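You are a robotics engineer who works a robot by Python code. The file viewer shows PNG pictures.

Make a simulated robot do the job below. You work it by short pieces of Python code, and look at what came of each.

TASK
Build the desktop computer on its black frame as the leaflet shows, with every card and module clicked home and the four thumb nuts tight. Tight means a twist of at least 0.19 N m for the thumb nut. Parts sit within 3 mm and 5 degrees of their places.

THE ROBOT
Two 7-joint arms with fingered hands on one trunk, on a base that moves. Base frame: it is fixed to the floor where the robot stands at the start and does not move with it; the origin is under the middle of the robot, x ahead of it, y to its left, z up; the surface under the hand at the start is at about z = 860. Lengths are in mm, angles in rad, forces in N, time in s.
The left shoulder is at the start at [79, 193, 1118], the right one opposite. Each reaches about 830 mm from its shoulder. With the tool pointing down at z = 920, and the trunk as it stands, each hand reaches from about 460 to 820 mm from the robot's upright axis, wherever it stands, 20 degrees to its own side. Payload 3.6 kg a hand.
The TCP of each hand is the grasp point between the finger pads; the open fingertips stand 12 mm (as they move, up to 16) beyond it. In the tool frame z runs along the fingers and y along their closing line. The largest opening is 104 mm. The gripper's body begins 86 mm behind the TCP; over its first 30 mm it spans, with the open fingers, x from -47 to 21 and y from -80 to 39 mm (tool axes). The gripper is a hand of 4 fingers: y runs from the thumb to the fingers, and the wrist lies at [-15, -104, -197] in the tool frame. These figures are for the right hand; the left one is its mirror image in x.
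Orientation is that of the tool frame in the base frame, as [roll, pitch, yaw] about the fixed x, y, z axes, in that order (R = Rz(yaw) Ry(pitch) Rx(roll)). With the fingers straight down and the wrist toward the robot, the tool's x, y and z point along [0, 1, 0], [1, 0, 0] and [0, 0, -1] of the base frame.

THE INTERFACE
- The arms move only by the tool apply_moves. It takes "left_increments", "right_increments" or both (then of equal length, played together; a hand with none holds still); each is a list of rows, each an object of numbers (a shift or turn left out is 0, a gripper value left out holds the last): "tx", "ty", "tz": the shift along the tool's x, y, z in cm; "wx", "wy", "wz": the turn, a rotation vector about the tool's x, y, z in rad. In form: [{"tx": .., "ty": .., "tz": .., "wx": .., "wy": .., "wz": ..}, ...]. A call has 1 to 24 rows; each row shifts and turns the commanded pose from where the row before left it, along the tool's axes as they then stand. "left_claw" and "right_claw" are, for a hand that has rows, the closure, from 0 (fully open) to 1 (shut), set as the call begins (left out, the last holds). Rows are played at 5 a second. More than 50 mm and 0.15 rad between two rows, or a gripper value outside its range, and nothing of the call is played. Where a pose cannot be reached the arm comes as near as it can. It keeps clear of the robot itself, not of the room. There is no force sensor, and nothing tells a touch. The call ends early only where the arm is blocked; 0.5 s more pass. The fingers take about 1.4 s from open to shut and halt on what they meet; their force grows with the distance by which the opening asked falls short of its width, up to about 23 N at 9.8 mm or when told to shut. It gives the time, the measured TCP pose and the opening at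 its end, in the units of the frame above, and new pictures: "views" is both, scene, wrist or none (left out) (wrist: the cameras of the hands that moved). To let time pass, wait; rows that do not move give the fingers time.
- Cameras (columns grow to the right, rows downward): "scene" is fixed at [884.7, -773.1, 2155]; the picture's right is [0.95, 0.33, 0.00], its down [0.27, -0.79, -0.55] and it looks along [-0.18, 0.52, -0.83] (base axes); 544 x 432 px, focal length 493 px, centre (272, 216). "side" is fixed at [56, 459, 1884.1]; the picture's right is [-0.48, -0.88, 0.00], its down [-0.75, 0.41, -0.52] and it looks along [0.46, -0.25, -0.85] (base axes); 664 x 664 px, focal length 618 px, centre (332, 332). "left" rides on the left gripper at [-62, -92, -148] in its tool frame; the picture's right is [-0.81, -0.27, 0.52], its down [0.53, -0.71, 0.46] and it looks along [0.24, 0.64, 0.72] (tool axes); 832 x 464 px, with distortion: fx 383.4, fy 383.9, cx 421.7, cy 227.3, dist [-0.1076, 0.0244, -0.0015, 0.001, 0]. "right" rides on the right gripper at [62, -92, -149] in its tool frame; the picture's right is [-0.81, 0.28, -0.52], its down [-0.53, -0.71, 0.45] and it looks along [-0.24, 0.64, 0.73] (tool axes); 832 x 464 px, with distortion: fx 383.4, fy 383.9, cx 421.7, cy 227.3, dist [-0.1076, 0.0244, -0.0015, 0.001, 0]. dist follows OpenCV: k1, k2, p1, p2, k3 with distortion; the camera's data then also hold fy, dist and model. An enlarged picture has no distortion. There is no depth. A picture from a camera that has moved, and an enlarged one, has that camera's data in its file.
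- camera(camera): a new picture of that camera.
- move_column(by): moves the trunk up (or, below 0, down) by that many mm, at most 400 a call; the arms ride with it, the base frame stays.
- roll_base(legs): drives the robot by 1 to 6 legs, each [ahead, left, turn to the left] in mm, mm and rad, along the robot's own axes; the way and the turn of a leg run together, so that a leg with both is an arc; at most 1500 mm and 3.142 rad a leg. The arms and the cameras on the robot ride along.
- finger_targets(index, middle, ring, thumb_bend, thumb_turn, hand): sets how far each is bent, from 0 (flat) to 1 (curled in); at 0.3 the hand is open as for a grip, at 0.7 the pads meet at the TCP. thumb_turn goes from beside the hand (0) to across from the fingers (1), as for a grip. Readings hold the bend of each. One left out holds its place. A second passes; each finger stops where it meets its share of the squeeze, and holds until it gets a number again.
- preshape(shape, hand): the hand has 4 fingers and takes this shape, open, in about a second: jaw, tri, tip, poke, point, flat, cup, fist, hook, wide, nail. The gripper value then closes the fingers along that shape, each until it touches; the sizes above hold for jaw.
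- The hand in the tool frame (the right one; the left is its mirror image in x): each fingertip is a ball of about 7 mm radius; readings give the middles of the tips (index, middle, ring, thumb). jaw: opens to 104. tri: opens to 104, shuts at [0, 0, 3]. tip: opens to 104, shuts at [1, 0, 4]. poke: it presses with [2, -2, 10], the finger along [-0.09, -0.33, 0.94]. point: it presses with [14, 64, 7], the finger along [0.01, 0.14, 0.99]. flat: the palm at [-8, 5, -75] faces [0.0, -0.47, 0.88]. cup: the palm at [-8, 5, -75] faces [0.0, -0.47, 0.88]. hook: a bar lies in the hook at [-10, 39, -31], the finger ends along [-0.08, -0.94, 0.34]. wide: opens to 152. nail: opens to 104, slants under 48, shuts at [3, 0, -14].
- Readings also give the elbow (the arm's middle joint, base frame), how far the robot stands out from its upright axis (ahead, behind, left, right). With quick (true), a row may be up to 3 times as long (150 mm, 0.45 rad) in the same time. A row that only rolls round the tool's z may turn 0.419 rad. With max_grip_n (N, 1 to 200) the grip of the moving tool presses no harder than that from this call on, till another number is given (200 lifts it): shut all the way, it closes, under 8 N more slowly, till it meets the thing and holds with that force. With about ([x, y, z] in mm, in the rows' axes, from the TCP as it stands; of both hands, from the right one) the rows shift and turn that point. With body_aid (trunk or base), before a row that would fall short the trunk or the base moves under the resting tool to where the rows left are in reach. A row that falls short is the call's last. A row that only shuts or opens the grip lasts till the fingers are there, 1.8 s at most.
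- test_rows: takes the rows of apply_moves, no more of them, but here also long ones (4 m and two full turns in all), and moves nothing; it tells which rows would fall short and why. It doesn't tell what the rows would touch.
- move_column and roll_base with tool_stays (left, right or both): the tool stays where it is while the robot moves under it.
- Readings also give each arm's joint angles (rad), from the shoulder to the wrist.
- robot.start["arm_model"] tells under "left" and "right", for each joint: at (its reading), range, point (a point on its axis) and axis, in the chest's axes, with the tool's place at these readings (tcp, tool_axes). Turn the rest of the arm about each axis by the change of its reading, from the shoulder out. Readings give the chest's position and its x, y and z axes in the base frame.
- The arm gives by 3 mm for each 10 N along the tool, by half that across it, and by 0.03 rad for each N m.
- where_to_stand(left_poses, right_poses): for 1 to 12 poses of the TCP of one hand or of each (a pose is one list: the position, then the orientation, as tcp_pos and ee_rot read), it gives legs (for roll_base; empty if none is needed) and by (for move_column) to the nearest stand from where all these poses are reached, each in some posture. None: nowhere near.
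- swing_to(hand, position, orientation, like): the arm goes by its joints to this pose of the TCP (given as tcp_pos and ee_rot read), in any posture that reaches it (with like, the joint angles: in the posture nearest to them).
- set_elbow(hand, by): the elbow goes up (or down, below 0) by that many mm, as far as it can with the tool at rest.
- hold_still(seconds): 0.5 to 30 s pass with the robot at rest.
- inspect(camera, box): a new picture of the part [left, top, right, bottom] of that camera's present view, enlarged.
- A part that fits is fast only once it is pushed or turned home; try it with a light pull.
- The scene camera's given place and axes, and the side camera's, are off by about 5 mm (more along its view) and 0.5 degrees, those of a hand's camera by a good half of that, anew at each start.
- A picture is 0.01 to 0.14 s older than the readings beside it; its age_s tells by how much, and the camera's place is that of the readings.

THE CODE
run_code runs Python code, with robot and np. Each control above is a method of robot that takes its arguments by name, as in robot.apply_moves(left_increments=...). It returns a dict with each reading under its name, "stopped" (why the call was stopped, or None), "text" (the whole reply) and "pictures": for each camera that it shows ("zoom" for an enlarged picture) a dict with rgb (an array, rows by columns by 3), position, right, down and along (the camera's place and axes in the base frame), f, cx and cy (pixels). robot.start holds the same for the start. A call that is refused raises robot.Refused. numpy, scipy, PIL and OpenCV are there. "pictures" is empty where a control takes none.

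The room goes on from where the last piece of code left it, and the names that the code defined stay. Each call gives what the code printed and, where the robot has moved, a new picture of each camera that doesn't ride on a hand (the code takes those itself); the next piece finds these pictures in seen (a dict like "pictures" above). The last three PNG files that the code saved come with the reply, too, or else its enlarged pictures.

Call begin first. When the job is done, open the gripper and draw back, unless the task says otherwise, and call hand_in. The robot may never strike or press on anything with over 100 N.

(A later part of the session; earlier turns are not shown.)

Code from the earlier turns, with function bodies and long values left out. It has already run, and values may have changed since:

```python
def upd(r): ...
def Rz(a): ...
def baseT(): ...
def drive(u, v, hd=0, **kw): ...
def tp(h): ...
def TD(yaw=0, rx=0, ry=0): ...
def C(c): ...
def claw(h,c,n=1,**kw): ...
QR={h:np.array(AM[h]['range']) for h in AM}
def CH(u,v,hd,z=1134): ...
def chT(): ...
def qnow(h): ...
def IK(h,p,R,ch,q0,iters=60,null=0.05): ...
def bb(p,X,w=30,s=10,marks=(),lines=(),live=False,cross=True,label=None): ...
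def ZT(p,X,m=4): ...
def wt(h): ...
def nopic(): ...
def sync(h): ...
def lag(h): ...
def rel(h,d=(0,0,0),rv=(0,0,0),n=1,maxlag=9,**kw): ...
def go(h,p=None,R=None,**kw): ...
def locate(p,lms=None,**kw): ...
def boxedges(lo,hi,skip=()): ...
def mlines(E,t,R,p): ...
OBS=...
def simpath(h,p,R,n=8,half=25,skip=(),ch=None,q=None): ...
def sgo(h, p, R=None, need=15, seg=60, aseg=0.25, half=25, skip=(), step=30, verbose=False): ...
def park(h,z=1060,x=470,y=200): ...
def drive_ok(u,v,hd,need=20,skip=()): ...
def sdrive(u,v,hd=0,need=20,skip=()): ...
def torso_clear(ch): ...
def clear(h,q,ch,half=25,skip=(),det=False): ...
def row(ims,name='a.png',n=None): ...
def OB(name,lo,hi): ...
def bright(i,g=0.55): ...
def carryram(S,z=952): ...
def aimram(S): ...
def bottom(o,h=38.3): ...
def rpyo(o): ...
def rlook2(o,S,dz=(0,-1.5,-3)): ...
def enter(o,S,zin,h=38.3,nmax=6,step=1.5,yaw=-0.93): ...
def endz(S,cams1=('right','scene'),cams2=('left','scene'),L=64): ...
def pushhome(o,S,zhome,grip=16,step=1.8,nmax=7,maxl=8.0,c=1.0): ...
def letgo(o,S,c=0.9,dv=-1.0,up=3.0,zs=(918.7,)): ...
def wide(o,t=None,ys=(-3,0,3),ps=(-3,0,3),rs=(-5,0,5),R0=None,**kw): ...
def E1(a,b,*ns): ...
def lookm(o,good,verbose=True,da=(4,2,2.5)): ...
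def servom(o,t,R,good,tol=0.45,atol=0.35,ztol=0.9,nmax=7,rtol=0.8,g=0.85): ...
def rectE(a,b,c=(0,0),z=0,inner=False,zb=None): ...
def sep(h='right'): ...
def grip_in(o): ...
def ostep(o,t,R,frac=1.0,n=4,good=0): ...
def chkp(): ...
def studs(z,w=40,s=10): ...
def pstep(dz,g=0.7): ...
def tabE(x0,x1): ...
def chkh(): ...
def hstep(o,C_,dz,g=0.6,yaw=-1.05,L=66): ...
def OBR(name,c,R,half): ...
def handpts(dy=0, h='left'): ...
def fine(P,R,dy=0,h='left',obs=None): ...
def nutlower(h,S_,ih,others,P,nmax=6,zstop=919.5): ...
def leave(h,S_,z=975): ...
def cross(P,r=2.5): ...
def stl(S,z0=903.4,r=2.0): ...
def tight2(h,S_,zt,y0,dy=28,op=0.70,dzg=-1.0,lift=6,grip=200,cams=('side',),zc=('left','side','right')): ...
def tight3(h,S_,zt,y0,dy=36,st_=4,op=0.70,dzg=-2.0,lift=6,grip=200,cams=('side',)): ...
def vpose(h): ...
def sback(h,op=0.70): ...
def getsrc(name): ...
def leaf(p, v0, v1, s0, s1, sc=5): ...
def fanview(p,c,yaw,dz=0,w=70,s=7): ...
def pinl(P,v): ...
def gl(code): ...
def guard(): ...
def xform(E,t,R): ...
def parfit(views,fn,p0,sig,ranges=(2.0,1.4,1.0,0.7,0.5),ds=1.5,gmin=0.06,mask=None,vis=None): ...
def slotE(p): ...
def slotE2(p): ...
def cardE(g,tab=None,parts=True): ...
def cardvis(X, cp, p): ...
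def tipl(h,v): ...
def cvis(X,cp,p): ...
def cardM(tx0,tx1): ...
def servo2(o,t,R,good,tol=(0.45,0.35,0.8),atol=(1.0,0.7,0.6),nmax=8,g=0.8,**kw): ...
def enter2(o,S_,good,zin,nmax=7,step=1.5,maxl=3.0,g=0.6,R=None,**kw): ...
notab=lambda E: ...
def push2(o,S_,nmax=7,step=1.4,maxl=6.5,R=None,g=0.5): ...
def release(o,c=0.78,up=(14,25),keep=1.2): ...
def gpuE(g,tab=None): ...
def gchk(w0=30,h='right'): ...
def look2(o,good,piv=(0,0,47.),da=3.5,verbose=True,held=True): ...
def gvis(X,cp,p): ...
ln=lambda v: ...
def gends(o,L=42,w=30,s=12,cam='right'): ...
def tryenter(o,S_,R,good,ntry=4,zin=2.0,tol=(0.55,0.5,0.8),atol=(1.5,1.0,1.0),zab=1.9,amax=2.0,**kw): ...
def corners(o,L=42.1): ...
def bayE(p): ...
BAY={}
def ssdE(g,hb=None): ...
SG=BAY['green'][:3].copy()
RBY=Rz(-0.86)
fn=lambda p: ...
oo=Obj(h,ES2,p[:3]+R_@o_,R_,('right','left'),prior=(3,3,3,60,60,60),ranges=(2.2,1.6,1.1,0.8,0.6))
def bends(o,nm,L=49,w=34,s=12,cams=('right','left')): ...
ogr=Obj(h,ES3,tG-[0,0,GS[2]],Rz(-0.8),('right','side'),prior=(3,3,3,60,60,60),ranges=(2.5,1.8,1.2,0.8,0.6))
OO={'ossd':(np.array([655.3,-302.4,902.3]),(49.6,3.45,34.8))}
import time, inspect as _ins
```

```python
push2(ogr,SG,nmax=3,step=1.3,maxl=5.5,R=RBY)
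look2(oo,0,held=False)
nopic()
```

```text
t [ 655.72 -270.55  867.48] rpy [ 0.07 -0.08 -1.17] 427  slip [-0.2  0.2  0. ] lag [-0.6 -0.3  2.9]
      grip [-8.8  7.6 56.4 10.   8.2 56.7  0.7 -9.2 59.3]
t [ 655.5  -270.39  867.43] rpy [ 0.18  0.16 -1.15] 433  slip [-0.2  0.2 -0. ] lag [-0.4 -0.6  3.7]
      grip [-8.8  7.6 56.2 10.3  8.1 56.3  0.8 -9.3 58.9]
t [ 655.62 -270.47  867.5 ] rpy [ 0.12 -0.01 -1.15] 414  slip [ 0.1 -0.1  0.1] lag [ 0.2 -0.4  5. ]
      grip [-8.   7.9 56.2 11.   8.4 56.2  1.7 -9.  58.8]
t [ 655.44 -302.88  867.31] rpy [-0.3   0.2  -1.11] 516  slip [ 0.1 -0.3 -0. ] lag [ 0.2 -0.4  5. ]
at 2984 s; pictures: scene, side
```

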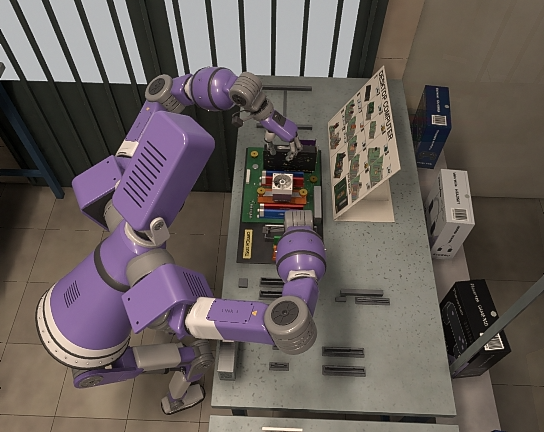

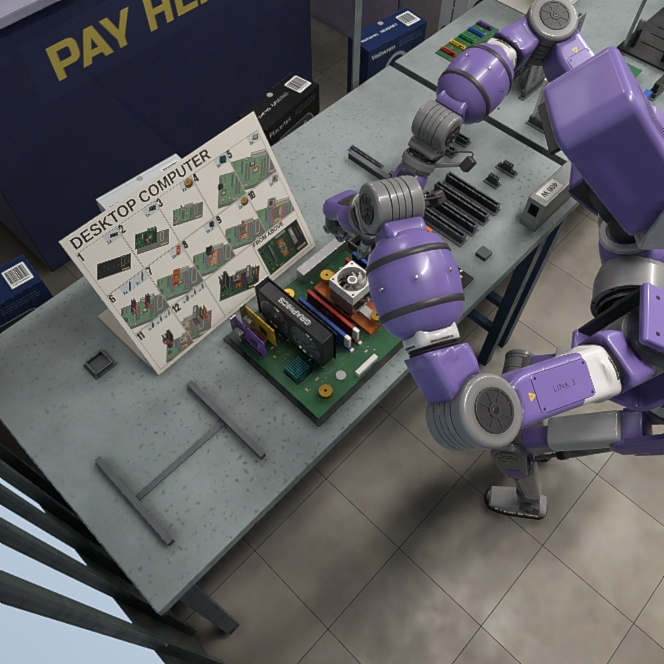

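```python
print(sep('right'), fine(*tp('right'),3.5,'right',obs=OO))
release(ogr,c=0.87,up=(10,16,20))
look2(oo,0,held=False)
print(tp('right')[0], wt('right').round(1))
vr=locate(C('right')); vl=locate(C('left'))
ims=[bright(bb(v,np.array([655.6,-280,900.]),85,4.2,live=True,lines=mlines(ogr.E,ogr.t,ogr.R,v),cross=False),0.7) for v in (vr,vl)]
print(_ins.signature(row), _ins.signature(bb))
row(ims)
```

```text
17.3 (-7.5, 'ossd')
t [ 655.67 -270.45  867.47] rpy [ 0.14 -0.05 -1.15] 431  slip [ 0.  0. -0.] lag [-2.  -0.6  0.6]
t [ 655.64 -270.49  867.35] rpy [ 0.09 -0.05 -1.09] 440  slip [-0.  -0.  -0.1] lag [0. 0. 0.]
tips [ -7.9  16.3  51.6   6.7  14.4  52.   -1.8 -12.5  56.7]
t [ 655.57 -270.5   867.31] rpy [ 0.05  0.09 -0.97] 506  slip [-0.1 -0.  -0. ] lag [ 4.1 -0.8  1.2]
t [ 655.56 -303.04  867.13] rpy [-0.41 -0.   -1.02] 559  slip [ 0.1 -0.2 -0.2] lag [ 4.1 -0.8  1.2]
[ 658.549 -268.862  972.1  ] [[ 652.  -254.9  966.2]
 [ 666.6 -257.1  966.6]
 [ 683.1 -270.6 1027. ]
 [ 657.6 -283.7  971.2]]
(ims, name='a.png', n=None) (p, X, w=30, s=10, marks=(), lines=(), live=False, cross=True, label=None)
at 2989 s; pictures: scene, side, a.png
```

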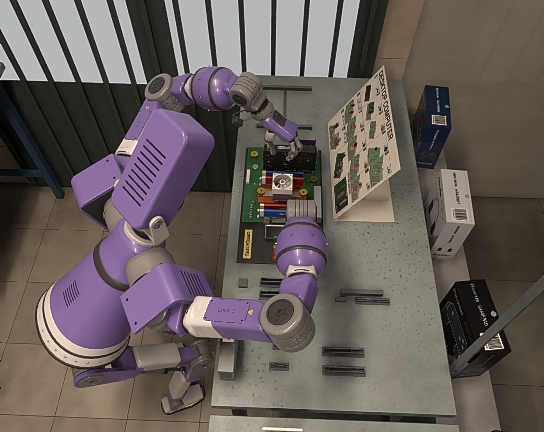

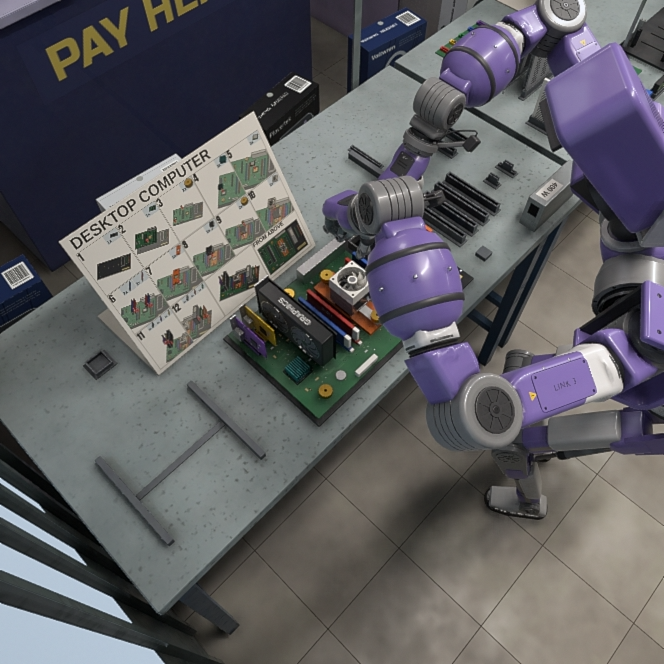

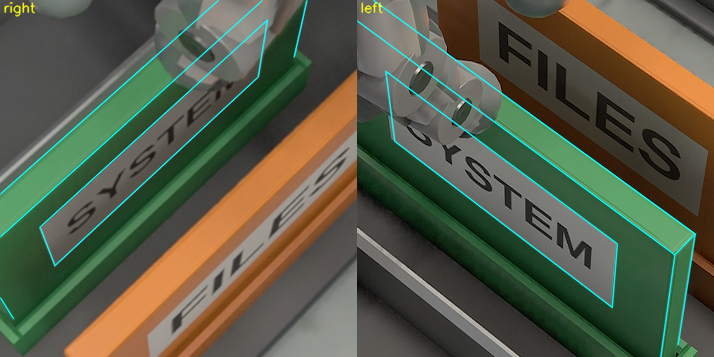

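```python
print(BAY, OO)
print({k:(np.round(v[0]).tolist(),np.round(v[1]).tolist()) if isinstance(v,(list,tuple)) else v for k,v in OBS.items()})
OB('gssd',(603,-277,860),(708,-264,938))
print(sgo('right',[650,-290,1040],TD(89)))
print(qnow('right').round(2))
nopic()
```

```text
{'psu': array([ 656.598, -222.343,  889.441,  157.231,   47.796,   -0.856,  867.529]), 'green': array([ 655.907, -270.298,  883.433,  106.804,   13.695,   -0.845,  867.514]), 'orange': array([ 655.471, -302.243,  883.31 ,  106.798,   13.68 ,   -0.875,  867.48 ])} {'ossd': (array([ 655.3, -302.4,  902.3]), (49.6, 3.45, 34.8))}
{'panel': <function <lambda> at 0x7f890d5e0220>, 'prop': <function <lambda> at 0x7f890d5baac0>, 'table': <function <lambda> at 0x7f890d5e2480>, 'fence': <function <lambda> at 0x7f890d5e3ba0>, 'board': <function <lambda> at 0x7f890d604180>, 'pane': <function <lambda> at 0x7f890d5bb2e0>, 'ram': <function OB.<locals>.<lambda> at 0x7f890d403ba0>, 'cards': <function OB.<locals>.<lambda> at 0x7f890dbba3e0>, 'ssd': <function OB.<locals>.<lambda> at 0x7f890d4ca3e0>, 'ramL': <function OB.<locals>.<lambda> at 0x7f890d5b9e40>, 'ramR': <function OB.<locals>.<lambda> at 0x7f890d5b85e0>, 'parts': <function OB.<locals>.<lambda> at 0x7f890d4031a0>, 'cool': <function OB.<locals>.<lambda> at 0x7f890d479260>, 'hsink': <function OB.<locals>.<lambda> at 0x7f890d47a7a0>, 'ycard': <function OB.<locals>.<lambda> at 0x7f890d402ac0>, 'gpuh': <function OB.<locals>.<lambda> at 0x7f890d5e0ae0>, 'gpu': <function OB.<locals>.<lambda> at 0x7f890d400c20>, 'ossd': <function OB.<locals>.<lambda> at 0x7f890d5e0b80>, 'ssdh': <function OB.<locals>.<lambda> at 0x7f890d5b8680>}
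(106, 'gssd', 27)
[-0.3   2.25  1.24  1.98  2.07 -0.96 -0.05]
at 2991 s; pictures: scene, side
```

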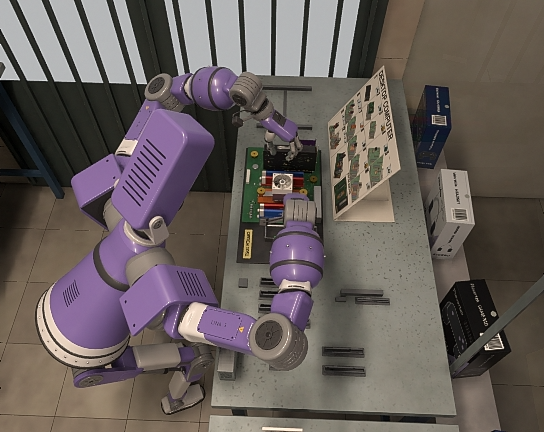

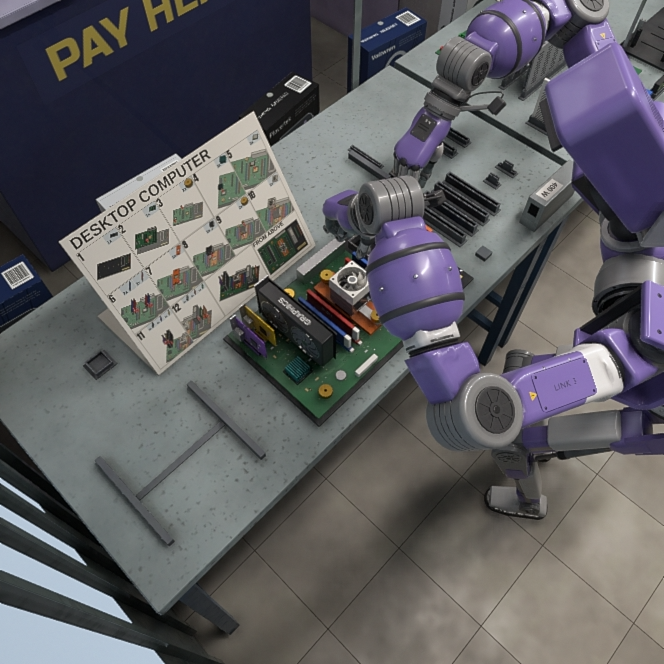

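```python
OP={'gssd':(np.array([655.7,-270.4,902.3]),(49.6,3.45,34.8)),'ram':(np.array([640.,-164.3,899.]),(70,3.5,20.))}
for hh,yaw in (('right',89),('left',-91),('right',-91)):
    for dz in (10,14,18,24):
        print(hh,yaw,dz,[fine(np.array([656.6,-222.3,943.5-dz+4]),TD(yaw),dy,hh,obs=OP) for dy in (3.3,7,10)])
vs=C('side'); vc=C('scene')
X0=np.array([491,-565,900.])
ims=[bright(bb(v,X0,110,3.5,live=True,cross=False),0.8) for v in (vs,vc)]
row(ims)
```

```text
right 89 10 [(6.4, 'gssd'), (3.1, 'gssd'), (0.6, 'gssd')]
right 89 14 [(4.6, 'gssd'), (1.5, 'gssd'), (-0.9, 'gssd')]
right 89 18 [(2.8, 'gssd'), (-0.2, 'gssd'), (-2.3, 'gssd')]
right 89 24 [(0.3, 'gssd'), (-2.7, 'gssd'), (-5.0, 'gssd')]
left -91 10 [(1.0, 'gssd'), (-1.1, 'gssd'), (-3.1, 'gssd')]
left -91 14 [(-2.1, 'gssd'), (-4.2, 'gssd'), (-5.5, 'gssd')]
left -91 18 [(-4.3, 'gssd'), (-7.1, 'gssd'), (-7.6, 'gssd')]
left -91 24 [(-6.6, 'gssd'), (-8.3, 'gssd'), (-10.3, 'gssd')]
right -91 10 [(1.0, 'gssd'), (-1.0, 'gssd'), (-3.1, 'gssd')]
right -91 14 [(-2.1, 'gssd'), (-4.2, 'gssd'), (-5.5, 'gssd')]
right -91 18 [(-4.3, 'gssd'), (-7.1, 'gssd'), (-7.6, 'gssd')]
right -91 24 [(-6.6, 'gssd'), (-8.3, 'gssd'), (-10.3, 'gssd')]
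at 2991 s; pictures: a.png
```

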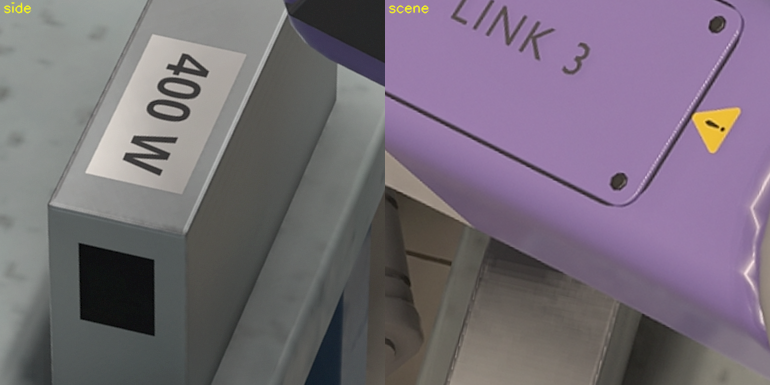

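```python
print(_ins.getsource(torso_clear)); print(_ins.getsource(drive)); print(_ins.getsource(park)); print(QR['right'].round(2))
import itertools
PK=np.array([491,-565,934.]); PL=np.array([656.6,-222.3,934.])
qf=qnow('right'); res=[]
t0=time.time()
def pathIK(ch,q,ps,Rs,it=25):
    for p_,R_ in zip(ps,Rs):
        q,e,m,pts=IK('right',p_,R_,ch,q,it)
    return q,e,m,pts
for u_,v_,hd_ in itertools.product((60,120,180),(-480,-560,-640,-720),(0,20,40,60)):
    for zc in (1100,1200):
        ch=CH(u_,v_,hd_,zc)
        q1,e1,m1,_=IK('right',PL,TD(89),ch,qf,40)
        q2,e2,m2,_=pathIK(ch,qf,[PK+[60,60,60],PK+[20,20,30],PK],[TD(120),TD(150),TD(179)],20)
        res.append((u_,v_,hd_,zc,round(e1,1),round(m1,2),round(e2,1),round(m2,2),round(clear('right',q2,ch,skip=('parts',))),q2.round(2)))
print(time.time()-t0)
for r in res:
    if r[6]<2: print(r)
nopic()
```

```text
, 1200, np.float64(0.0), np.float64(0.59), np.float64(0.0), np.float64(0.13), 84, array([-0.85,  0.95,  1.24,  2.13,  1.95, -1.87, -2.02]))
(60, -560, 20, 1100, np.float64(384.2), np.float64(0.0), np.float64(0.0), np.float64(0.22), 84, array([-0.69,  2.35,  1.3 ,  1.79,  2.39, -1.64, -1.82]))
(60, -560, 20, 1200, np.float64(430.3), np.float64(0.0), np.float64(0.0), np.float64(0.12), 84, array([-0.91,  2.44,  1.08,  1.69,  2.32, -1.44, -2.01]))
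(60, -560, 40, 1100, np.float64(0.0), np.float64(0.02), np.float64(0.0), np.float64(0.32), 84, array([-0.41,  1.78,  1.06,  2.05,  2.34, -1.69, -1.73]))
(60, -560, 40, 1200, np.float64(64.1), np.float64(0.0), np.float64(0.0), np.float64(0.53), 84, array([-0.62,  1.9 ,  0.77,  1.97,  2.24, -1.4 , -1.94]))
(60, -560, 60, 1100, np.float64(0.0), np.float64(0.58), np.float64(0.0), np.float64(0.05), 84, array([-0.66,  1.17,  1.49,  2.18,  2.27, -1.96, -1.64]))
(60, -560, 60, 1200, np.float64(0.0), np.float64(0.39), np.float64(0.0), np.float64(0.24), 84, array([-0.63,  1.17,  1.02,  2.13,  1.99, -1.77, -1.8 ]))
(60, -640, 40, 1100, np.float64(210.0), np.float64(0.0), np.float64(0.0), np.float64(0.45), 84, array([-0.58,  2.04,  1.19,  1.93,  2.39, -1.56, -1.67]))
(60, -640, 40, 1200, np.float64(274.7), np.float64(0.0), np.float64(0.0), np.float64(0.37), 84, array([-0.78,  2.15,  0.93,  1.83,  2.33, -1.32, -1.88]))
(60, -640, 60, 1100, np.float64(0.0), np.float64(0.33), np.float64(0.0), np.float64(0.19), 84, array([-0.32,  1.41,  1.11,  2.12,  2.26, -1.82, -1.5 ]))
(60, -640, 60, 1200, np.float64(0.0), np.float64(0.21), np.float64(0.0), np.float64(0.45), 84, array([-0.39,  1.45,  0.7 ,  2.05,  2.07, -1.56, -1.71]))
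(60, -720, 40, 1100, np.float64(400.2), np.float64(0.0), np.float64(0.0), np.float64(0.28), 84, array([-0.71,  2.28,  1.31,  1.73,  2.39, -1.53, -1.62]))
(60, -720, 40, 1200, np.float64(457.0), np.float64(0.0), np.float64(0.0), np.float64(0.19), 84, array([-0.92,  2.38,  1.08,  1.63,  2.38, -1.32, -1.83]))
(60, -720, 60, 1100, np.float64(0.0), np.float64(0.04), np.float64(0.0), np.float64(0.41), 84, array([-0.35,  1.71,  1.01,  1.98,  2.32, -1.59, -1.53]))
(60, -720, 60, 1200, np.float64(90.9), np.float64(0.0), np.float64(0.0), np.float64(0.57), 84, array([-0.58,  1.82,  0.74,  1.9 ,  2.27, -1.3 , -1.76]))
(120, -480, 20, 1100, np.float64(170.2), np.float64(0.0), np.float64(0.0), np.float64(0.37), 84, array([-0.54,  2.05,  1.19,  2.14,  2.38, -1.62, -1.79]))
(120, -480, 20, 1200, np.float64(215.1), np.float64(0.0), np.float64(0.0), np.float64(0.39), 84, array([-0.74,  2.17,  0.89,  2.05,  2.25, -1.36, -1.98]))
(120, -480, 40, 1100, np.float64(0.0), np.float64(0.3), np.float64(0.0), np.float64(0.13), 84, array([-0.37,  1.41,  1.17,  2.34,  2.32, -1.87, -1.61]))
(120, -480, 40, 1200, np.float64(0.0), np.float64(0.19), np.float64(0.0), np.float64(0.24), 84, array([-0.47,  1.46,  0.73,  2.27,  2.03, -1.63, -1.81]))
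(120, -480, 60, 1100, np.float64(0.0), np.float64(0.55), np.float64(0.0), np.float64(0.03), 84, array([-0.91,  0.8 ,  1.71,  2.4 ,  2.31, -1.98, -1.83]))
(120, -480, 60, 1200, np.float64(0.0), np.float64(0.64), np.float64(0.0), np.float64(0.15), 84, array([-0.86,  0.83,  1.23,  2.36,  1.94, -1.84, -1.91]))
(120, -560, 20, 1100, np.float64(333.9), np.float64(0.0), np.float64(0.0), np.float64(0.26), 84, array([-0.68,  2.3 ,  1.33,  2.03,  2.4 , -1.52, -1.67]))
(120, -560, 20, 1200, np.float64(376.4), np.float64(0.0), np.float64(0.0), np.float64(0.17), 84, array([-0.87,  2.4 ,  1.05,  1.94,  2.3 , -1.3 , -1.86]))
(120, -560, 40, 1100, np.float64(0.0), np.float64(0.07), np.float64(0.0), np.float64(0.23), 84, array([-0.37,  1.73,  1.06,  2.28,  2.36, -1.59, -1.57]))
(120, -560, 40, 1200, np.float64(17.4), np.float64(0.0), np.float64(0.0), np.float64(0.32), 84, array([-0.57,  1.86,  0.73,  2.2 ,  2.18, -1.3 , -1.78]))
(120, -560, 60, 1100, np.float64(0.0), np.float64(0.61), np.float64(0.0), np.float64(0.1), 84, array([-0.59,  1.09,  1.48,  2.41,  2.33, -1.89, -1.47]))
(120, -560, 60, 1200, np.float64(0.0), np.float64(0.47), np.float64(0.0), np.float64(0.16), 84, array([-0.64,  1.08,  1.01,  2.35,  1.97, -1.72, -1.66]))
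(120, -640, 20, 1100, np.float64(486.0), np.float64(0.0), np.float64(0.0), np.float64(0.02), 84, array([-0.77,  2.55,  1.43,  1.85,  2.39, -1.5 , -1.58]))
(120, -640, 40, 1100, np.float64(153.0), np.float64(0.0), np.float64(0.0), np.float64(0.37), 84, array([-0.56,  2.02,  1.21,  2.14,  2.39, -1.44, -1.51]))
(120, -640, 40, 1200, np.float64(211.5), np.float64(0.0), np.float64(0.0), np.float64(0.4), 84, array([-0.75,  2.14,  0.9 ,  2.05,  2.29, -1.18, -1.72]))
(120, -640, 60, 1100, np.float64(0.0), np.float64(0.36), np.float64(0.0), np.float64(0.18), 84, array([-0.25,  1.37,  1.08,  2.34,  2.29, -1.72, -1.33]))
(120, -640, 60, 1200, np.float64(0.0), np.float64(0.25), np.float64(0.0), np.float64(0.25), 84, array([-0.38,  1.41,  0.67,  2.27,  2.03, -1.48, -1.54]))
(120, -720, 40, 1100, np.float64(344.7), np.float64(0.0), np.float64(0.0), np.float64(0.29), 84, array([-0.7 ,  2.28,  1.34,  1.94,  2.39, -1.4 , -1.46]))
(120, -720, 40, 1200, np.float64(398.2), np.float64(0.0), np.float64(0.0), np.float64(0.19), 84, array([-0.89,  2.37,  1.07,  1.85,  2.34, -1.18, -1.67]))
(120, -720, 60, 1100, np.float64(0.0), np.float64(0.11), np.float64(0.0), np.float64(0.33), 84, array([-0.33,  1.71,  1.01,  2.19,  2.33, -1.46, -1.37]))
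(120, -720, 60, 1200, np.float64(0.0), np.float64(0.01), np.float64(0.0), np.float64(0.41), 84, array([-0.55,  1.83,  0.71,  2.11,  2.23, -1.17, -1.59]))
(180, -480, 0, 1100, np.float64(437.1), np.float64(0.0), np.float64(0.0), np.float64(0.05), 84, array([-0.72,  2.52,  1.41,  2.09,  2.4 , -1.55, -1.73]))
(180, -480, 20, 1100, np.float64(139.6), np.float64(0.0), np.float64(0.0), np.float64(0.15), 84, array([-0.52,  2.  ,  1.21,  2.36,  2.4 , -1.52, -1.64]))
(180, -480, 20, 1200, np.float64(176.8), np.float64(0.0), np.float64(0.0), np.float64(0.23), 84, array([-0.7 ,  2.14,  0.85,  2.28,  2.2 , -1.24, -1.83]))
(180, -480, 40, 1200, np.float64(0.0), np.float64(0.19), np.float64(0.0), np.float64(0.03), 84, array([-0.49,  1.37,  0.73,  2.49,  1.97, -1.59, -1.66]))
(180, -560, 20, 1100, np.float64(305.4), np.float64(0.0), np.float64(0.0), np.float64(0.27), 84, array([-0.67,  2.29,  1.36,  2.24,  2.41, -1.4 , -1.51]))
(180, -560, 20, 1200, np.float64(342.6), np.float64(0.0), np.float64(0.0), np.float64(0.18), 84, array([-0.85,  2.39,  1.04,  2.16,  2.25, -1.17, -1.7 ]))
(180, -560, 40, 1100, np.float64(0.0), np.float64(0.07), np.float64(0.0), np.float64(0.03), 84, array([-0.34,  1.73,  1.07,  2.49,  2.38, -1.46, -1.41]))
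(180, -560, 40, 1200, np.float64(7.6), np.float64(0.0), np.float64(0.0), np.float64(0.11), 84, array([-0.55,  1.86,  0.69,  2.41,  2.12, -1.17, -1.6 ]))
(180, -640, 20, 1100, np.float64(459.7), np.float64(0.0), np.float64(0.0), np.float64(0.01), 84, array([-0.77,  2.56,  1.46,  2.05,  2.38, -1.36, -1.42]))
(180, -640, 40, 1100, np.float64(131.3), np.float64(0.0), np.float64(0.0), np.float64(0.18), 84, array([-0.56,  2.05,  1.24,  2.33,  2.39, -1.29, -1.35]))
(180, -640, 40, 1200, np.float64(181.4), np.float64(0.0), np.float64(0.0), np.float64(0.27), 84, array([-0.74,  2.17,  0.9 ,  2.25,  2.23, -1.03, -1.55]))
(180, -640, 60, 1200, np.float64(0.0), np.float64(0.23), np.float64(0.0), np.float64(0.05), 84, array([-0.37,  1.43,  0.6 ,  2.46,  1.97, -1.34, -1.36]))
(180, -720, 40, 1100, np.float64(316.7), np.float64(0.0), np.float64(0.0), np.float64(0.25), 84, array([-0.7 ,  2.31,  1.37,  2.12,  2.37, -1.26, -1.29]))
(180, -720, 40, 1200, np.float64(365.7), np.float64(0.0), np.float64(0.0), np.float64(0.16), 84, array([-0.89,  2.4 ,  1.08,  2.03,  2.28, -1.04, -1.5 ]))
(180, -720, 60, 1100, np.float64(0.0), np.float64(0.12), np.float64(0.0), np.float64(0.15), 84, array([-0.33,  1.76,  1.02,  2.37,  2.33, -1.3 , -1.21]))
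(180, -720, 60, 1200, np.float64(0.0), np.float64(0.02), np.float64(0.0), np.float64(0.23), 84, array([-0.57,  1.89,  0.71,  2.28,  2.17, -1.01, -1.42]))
at 2991 s; pictures: none, as the robot has not moved
```

```python
ql=qnow('left'); res=[]
for u_,v_,hd_ in itertools.product((80,110,140),(-500,-540,-580,-620),(42,50,58)):
    for zc in (1100,1160):
        ch=CH(u_,v_,hd_,zc)
        q1,e1,m1,_=IK('right',PL,TD(89),ch,qf,40)
        q2,e2,m2,_=pathIK(ch,qf,[PK+[60,60,60],PK+[20,20,30],PK],[TD(120),TD(150),TD(179)],20)
        q2b,e2b,m2b,_=IK('right',PK+[0,0,90],TD(179),ch,q2,30)
        q3,e3,m3,_=IK('left',np.array([620,-80,1085.]),TD(-15),ch,ql,40)
        if max(e1,e2,e2b)<1 and min(m1,m2)>0.15: print(u_,v_,hd_,zc,'pl',round(m1,2),q1.round(2),'pk',round(m2,2),round(m2b,2),q2.round(1),'L',round(e3),round(m3,2))
r=robot.hold_still(seconds=0.5); print(r['text'][:1500])
nopic()
```

```text
80 -500 42 1160 pl 0.22 [-0.78  2.34  1.06  1.48  2.02 -0.67 -0.35] pk 0.27 0.08 [-0.4  1.5  0.9  2.2  2.1 -1.7 -1.8] L 0 0.39
80 -540 42 1100 pl 0.15 [-0.71  2.41  1.24  1.4   1.97 -0.85 -0.27] pk 0.26 0.11 [-0.3  1.6  1.   2.2  2.3 -1.7 -1.7] L 20 0.12
80 -540 50 1160 pl 0.32 [-0.72  2.25  0.98  1.48  2.01 -0.65 -0.3 ] pk 0.24 0.08 [-0.5  1.4  1.   2.2  2.1 -1.8 -1.7] L 129 0.55
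80 -540 58 1160 pl 0.54 [-0.58  2.02  0.85  1.6   1.94 -0.66 -0.26] pk 0.16 0.02 [-0.7  1.1  1.2  2.2  2.1 -1.8 -1.7] L 394 0.72
80 -580 50 1100 pl 0.25 [-0.65  2.31  1.16  1.4   1.96 -0.83 -0.23] pk 0.23 0.09 [-0.3  1.5  1.1  2.2  2.3 -1.8 -1.6] L 349 0.68
80 -580 50 1160 pl 0.2 [-0.8   2.36  1.06  1.34  2.02 -0.68 -0.31] pk 0.35 0.2 [-0.4  1.5  0.8  2.2  2.2 -1.6 -1.7] L 119 0.46
80 -580 58 1160 pl 0.42 [-0.67  2.15  0.91  1.48  1.99 -0.65 -0.27] pk 0.23 0.08 [-0.5  1.2  1.1  2.2  2.1 -1.8 -1.6] L 691 0.0
80 -620 58 1100 pl 0.35 [-0.6   2.21  1.09  1.39  1.96 -0.82 -0.21] pk 0.2 0.07 [-0.3  1.4  1.1  2.2  2.3 -1.8 -1.5] L 292 0.0
80 -620 58 1160 pl 0.3 [-0.76  2.26  0.99  1.33  2.03 -0.67 -0.29] pk 0.33 0.17 [-0.4  1.4  0.9  2.2  2.1 -1.7 -1.6] L 229 0.24
110 -500 42 1100 pl 0.29 [-0.59  2.28  1.13  1.65  1.91 -0.79 -0.15] pk 0.15 0.03 [-0.3  1.4  1.1  2.3  2.3 -1.9 -1.6] L 0 0.54
110 -500 42 1160 pl 0.24 [-0.73  2.33  1.02  1.61  1.92 -0.63 -0.2 ] pk 0.23 0.12 [-0.4  1.4  0.9  2.3  2.1 -1.7 -1.7] L 0 0.58
110 -500 50 1160 pl 0.44 [-0.59  2.12  0.87  1.73  1.87 -0.61 -0.15] pk 0.18 0.04 [-0.6  1.2  1.2  2.3  2.1 -1.8 -1.7] L 0 0.25
110 -540 42 1100 pl 0.17 [-0.67  2.39  1.21  1.53  1.9  -0.81 -0.13] pk 0.23 0.16 [-0.3  1.6  1.   2.3  2.3 -1.7 -1.6] L 0 0.47
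110 -540 50 1160 pl 0.33 [-0.67  2.24  0.94  1.61  1.9  -0.61 -0.14] pk 0.2 0.12 [-0.5  1.3  1.   2.3  2.1 -1.7 -1.6] L 19 0.28
110 -540 58 1160 pl 0.55 [-0.53  2.02  0.81  1.72  1.81 -0.63 -0.09] pk 0.15 0.06 [-0.7  1.1  1.2  2.4  2.1 -1.8 -1.7] L 81 0.24
110 -580 50 1100 pl 0.27 [-0.61  2.3   1.13  1.53  1.89 -0.79 -0.09] pk 0.21 0.15 [-0.3  1.5  1.1  2.3  2.3 -1.7 -1.5] L 240 0.2
110 -580 50 1160 pl 0.22 [-0.76  2.35  1.02  1.48  1.92 -0.63 -0.15] pk 0.23 0.25 [-0.4  1.5  0.8  2.3  2.2 -1.6 -1.6] L 217 0.0
110 -580 58 1160 pl 0.42 [-0.62  2.14  0.87  1.6   1.87 -0.61 -0.1 ] pk 0.18 0.13 [-0.5  1.2  1.1  2.3  2.1 -1.7 -1.6] L 238 0.3
110 -620 58 1100 pl 0.36 [-0.56  2.2   1.05  1.51  1.88 -0.79 -0.07] pk 0.2 0.13 [-0.3  1.4  1.1  2.3  2.3 -1.8 -1.4] L 230 0.0
110 -620 58 1160 pl 0.31 [-0.71  2.26  0.95  1.46  1.92 -0.62 -0.12] pk 0.22 0.22 [-0.4  1.4  0.9  2.3  2.1 -1.6 -1.5] L 278 0.43
140 -620 50 1100 pl 0.15 [-0.66  2.41  1.19  1.49  1.81 -0.8   0.03] pk 0.16 0.26 [-0.3  1.6  1.   2.4  2.3 -1.5 -1.4] L 172 0.29
clock: 2991.1
left_tcp_pos: [615.1, 115.8, 1084.9]
left_ee_rot: [-3.14, 0.002, 1.622]
left_width: 30.9
left_shape: tri
left_bend: [0.58, 0.58, 0.95, 0.58, 1.0]
left_fingertips: [[-8.8, 21.8, 3.6], [9.4, 23.0, 4.5], [24.6, -7.9, -55.0], [0.0, -24.2, 3.1]]
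left_joint angles: [2.454, 0.805, -1.333, 1.723, 1.709, -1.353, 0.241]
left_elbow: [247.3, 153.7, 1161.3]
right_tcp_pos: [705.2, -73.7, 1041.3]
right_ee_rot: [-3.141, 0.002, -2.844]
right_width: 14.0
right_shape: tri
right_bend: [0.64, 0.65, 0.95, 0.64, 1.0]
right_fingertips: [[7.3, 14.2, 4.2], [-7.4, 12.8, 4.0], [-24.7, -6.8, -54.4], [0.1, -14.7, 2.7]]
right_joint angles: [-0.3, 2.253, 1.239, 1.983, 2.07, -0.965, -0.051]
right_elbow: [799.1, -455.8, 1216.8]
trunk travel left (down, up): [-315.0, 221.0]
robot x, y, heading: [314.3, -344.7, 0.798]
stands out: [595.0, 281.0, 470.0, 488.0]
chest position: [364.9, -299.8, 1096.4]
chest axes: [[0.5826, 0.5963, -0.5522], [-0.7153, 0.6988, 0.0], [0.3859, 0.395, 0.8337]]
at 2991 s; pictures: scene, side
```

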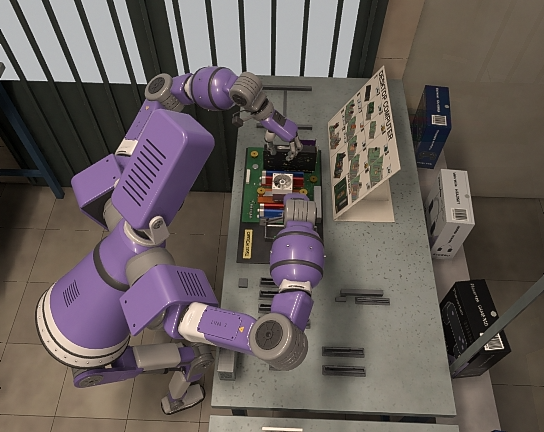

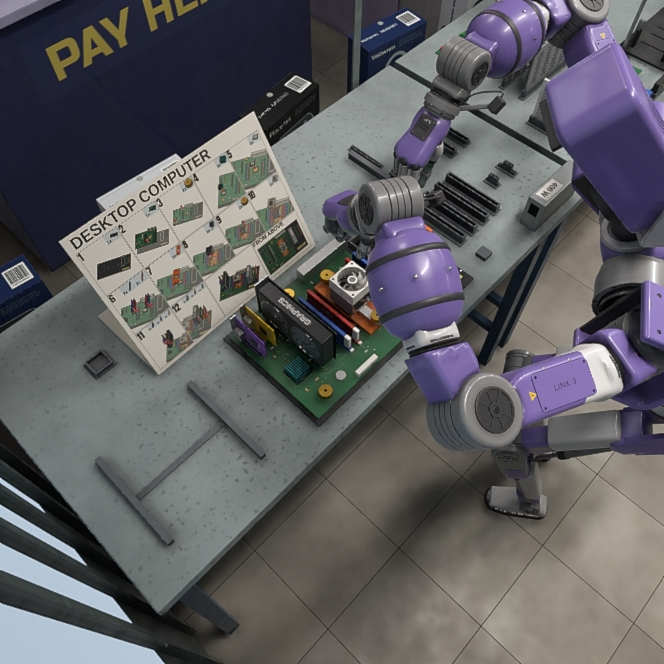

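```python
print(drive_ok(110,-530,45))
r=sdrive(110,-530,45); print(r['stopped'], baseT())
r=upd(robot.move_column(by=40)); sync('left'); sync('right'); print(r['stopped'], chT()[0].round(0))
print(tp('left')[0].round(0),tp('right')[0].round(0),qnow('left').round(2),qnow('right').round(2))
nopic()
```

```text
(104.75268051917853, 'gssd', 27, 'right')
base (array([ 109.757, -532.058]), np.float64(45.02535746439056)) None
None (array([ 109.757, -532.058]), np.float64(45.02535746439056))
None [ 154. -489. 1133.]
[ 412.  -72. 1124.] [ 498. -264. 1080.] [ 2.05  0.64 -0.79  1.7   1.43 -1.69  0.22] [-0.19  2.31  1.04  1.96  2.2  -0.87 -0.15]
at 2995 s; pictures: scene, side
```

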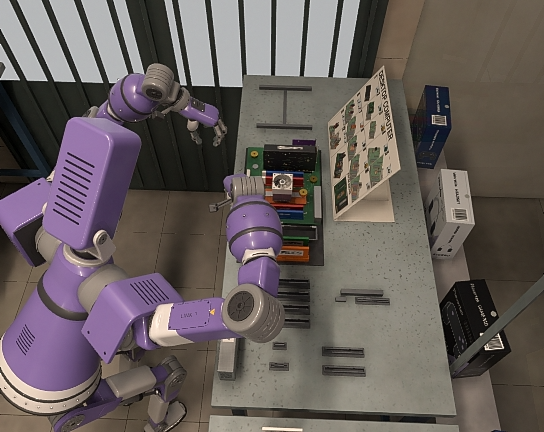

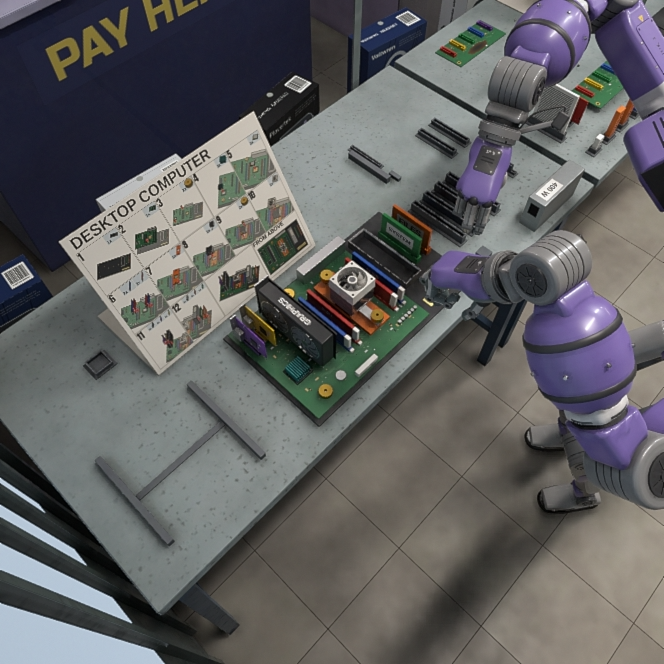

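```python
vs=C('side'); vc=C('scene')
cs=[[u_,v_,z_] for u_ in (455,530) for v_ in (-660,-470) for z_ in (855,945)]
VP=[ZT(vs,cs),ZT(vc,cs)]
def psuE0(p):
    u_,v_,yaw,L_,W_,H_=p
    return xform(boxedges((-L_/2,-W_/2,0),(L_/2,W_/2,H_)),np.array([u_,v_,859.]),Rz(yaw))
pp,n1,n2=parfit(VP,psuE0,[491,-565,90,150,40.5,76],[6,8,3,3,2,3],ranges=(6,4,3,2,1.4,1.0))
print(pp.round(2),n1,n2)
ims=[bright(bb(v,np.array([491,-565,897.]),190,2.6,lines=mlines(psuE0(pp),np.zeros(3),np.eye(3),v),cross=False),0.8) for v in VP]
row(ims,'a.png')
z1=robot.inspect(camera='side',box=[205,195,320,315])['pictures']['zoom']['rgb']
from PIL import Image
Image.fromarray(z1).save('b.png'); print(z1.shape)
```

```text
[ 494.64 -575.83   89.11  136.83   39.86   80.57] 437 674
(664, 664, 3)
at 2995 s; pictures: a.png, b.png
```

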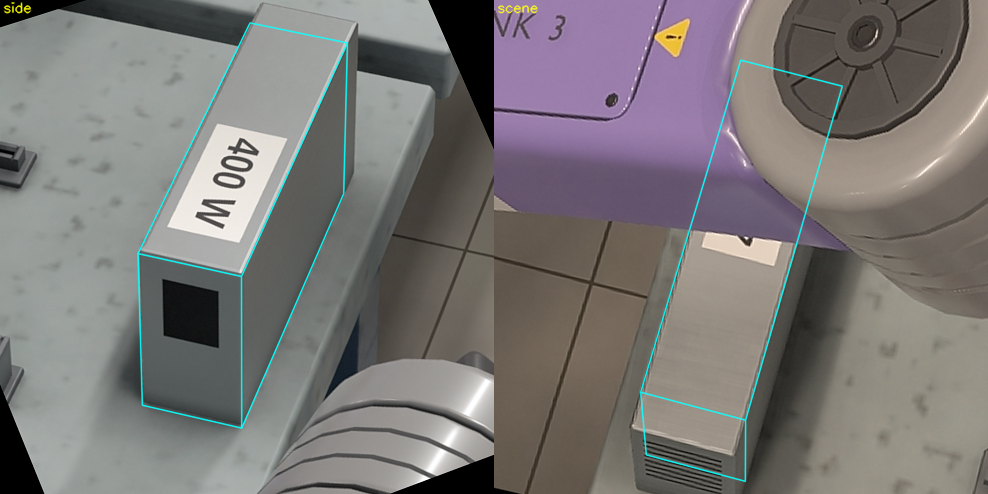

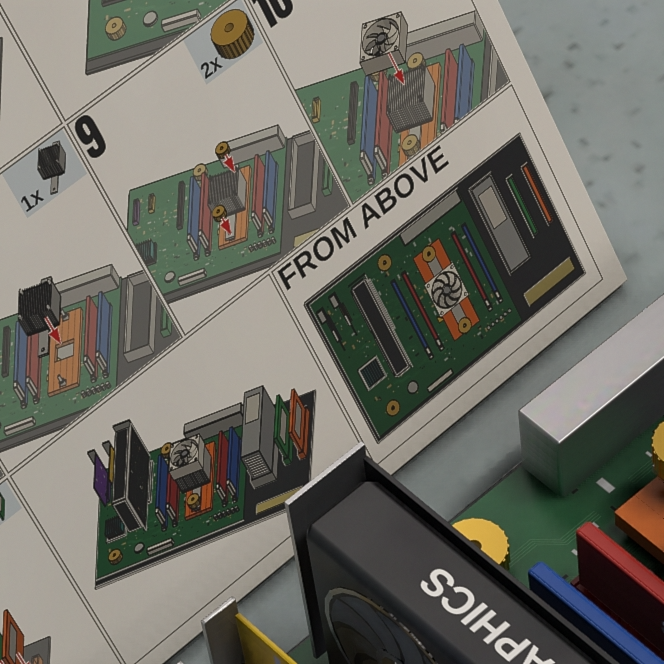

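```python
cs=[[u_,v_,z_] for u_ in (460,530) for v_ in (-680,-490) for z_ in (855,950)]
VP=[ZT(C('side'),cs),ZT(C('scene'),cs)]
def psuvis(X,cp,p):
    return (X[:,1]<-600) if cp[2]>2000 else np.ones(len(X),bool)
pp,n1,n2=parfit(VP,psuE0,[494.5,-583,89.1,150,40,80],[3,5,2,3,2,3],ranges=(3,2,1.4,1.0),vis=psuvis)
print(pp.round(2),n1,n2)
ims=[bright(bb(v,np.array([494,-583,897.]),200,2.6,lines=mlines(psuE0(pp),np.zeros(3),np.eye(3),v),cross=False),0.8) for v in VP]
row(ims,'a.png')
```

```text
[ 494.53 -583.72   88.95  149.58   39.95   80.62] 653 803
at 2995 s; pictures: a.png
```

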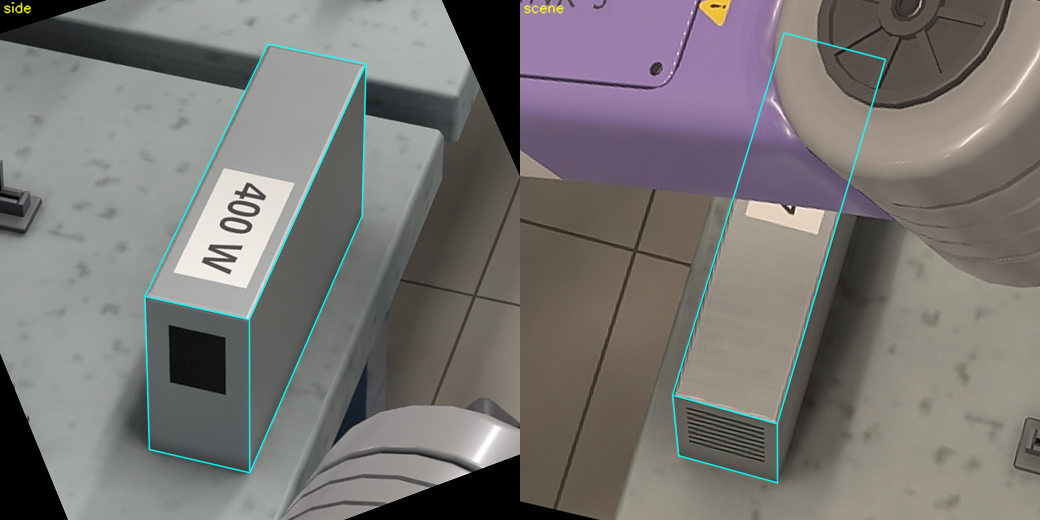

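```python
OB('parts',(473,-660,859),(516,-508,940))
for k in ('ssd',): OBS.pop(k,None)
claw('right',0.38,n=4,max_grip_n=15); sync('right')
print(sgo('right',[520,-440,1060],TD(130)), qnow('right').round(2))
print(sgo('right',[510,-560,1020],TD(160)), qnow('right').round(2))
vr=C('right'); Image.fromarray(vr['rgb']).save('a.png'); print(chT()[0].round(0), baseT())
```

```text
(134, 'parts', 28) [-0.11  1.74  1.06  2.14  2.33 -1.34 -0.74]
(79, 'parts', 27) [-0.08  1.44  1.04  2.2   2.4  -1.81 -1.24]
[ 154. -489. 1133.] (array([ 109.757, -532.058]), np.float64(45.02535746439056))
at 3002 s; pictures: scene, side, a.png
```

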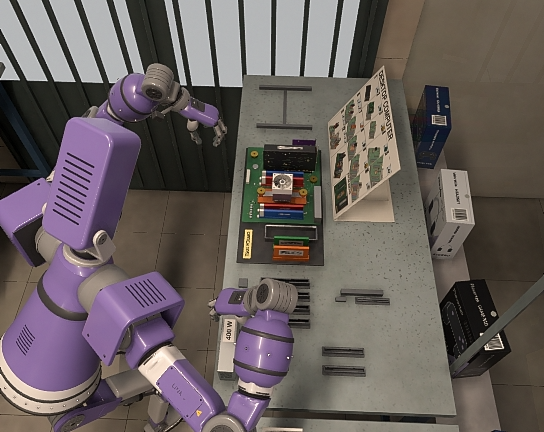

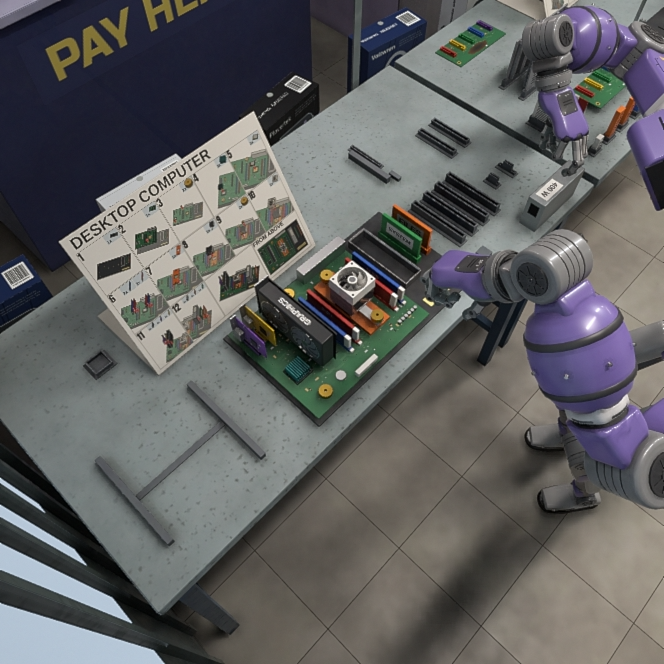

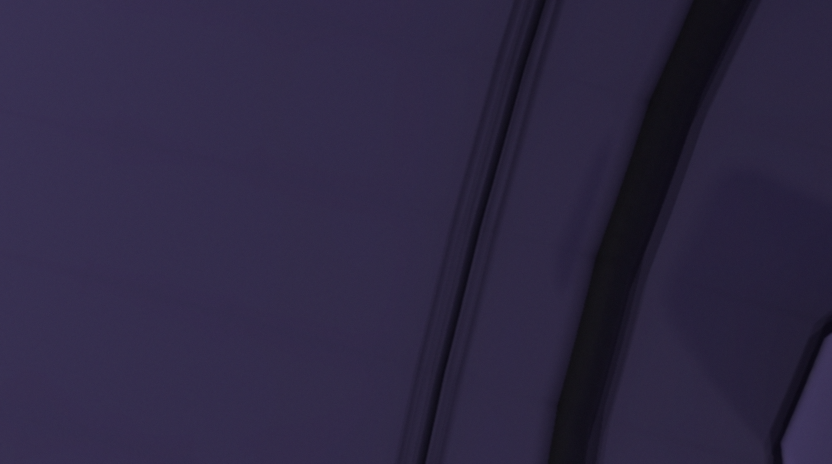

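```python
PKP=np.array([494.5,-583.7,939.6])
out,qk=simpath('right',PKP+[0,0,30],TD(179)); print([(round(o[0]),o[1],round(o[3],1),round(o[4],2)) for o in out], qk.round(2))
q2,e2,m2,pts=IK('right',PKP+[0,0,-13],TD(179),chT(),qk,30); print(q2.round(2),e2,m2); print(pts.round(0))
print(sgo('right',PKP+[0,0,32],TD(179),skip=('parts',)), qnow('right').round(2), tp('right')[0].round(1))
vs=C('side'); vc=C('scene')
ims=[bright(bb(v,PKP+[0,0,10],160,3.0,live=True,marks=list(wt('right')),lines=mlines(psuE0(pp),np.zeros(3),np.eye(3),v),cross=False),0.8) for v in (vs,vc)]
row(ims)
```

```text
[(73, 'parts', np.float64(0.0), np.float64(0.18)), (67, 'parts', np.float64(0.0), np.float64(0.18)), (61, 'parts', np.float64(0.0), np.float64(0.17)), (55, 'parts', np.float64(0.0), np.float64(0.16)), (50, 'parts', np.float64(0.0), np.float64(0.15)), (44, 'parts', np.float64(0.0), np.float64(0.14)), (39, 'parts', np.float64(0.0), np.float64(0.14)), (34, 'parts', np.float64(0.0), np.float64(0.13))] [-0.22  1.41  1.01  2.28  2.31 -1.88 -1.55]
[-0.39  1.39  1.    2.3   2.18 -1.78 -1.65] 6.434521613751567e-13 0.21700073852191126
[[ 254. -565. 1123.]
 [ 302. -613. 1123.]
 [ 358. -687. 1113.]
 [ 511. -844. 1091.]
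 [ 559. -761. 1101.]
 [ 599. -570. 1124.]
 [ 566. -570. 1080.]]
(118, 'cards', 28) [-0.12  1.4   0.92  2.29  2.31 -1.89 -1.53] [ 493.5 -581.6  970.7]
at 3004 s; pictures: scene, side, a.png
```

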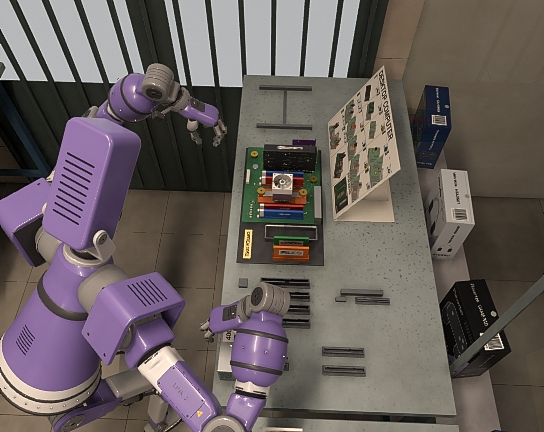

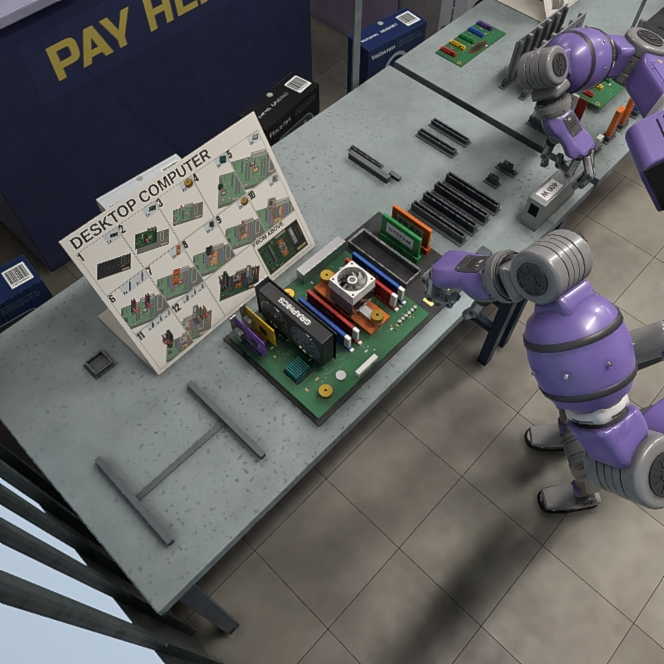

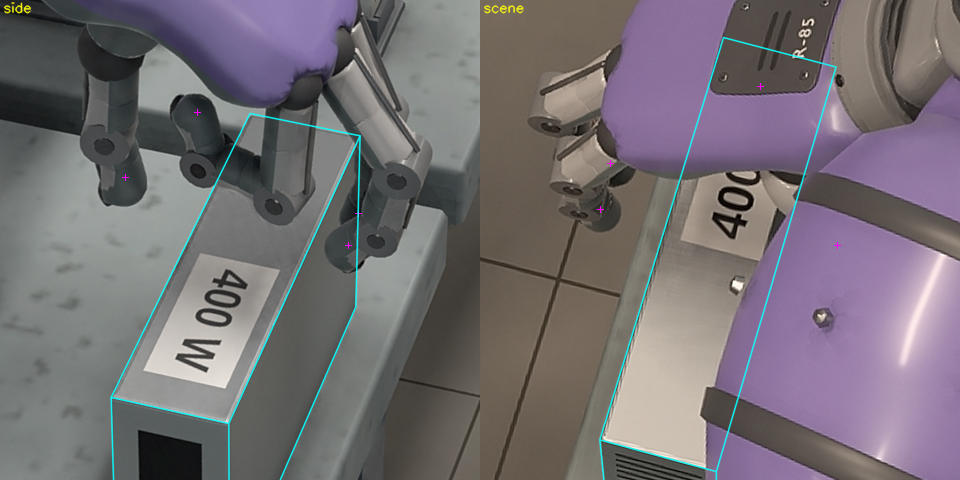

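```python
go('right',PKP+[0,0,10],TD(179),step=8); print(tp('right')[0].round(1))
go('right',PKP+[0,0,-10.8],TD(179),step=6); print(tp('right')[0].round(1))
d=PKP+[0,0,-10.8]-tp('right')[0]
if np.linalg.norm(d)>0.8: rel('right',d); sync('right')
print(tp('right')[0].round(1), tp('right')[1].round(3), wt('right').round(1), qnow('right').round(2))
vs=C('side'); vc=C('scene')
ims=[bright(bb(v,PKP+[0,0,0],130,3.6,live=True,marks=list(wt('right')),lines=mlines(psuE0(pp),np.zeros(3),np.eye(3),v),cross=False),0.8) for v in (vs,vc)]
row(ims)
```

```text
[ 495.5 -584.7  950.9]
[ 495.  -584.5  928. ]
[ 494.5 -584.2  929.7] [[-0.019 -1.     0.001]
 [-1.     0.019 -0.002]
 [ 0.002 -0.001 -1.   ]] [[ 456.2 -591.7  925.6]
 [ 455.2 -575.2  926. ]
 [ 501.7 -559.5  984.1]
 [ 534.9 -585.1  927.7]] [-0.17  1.36  0.83  2.3   2.17 -1.83 -1.61]
at 3006 s; pictures: scene, side, a.png
```

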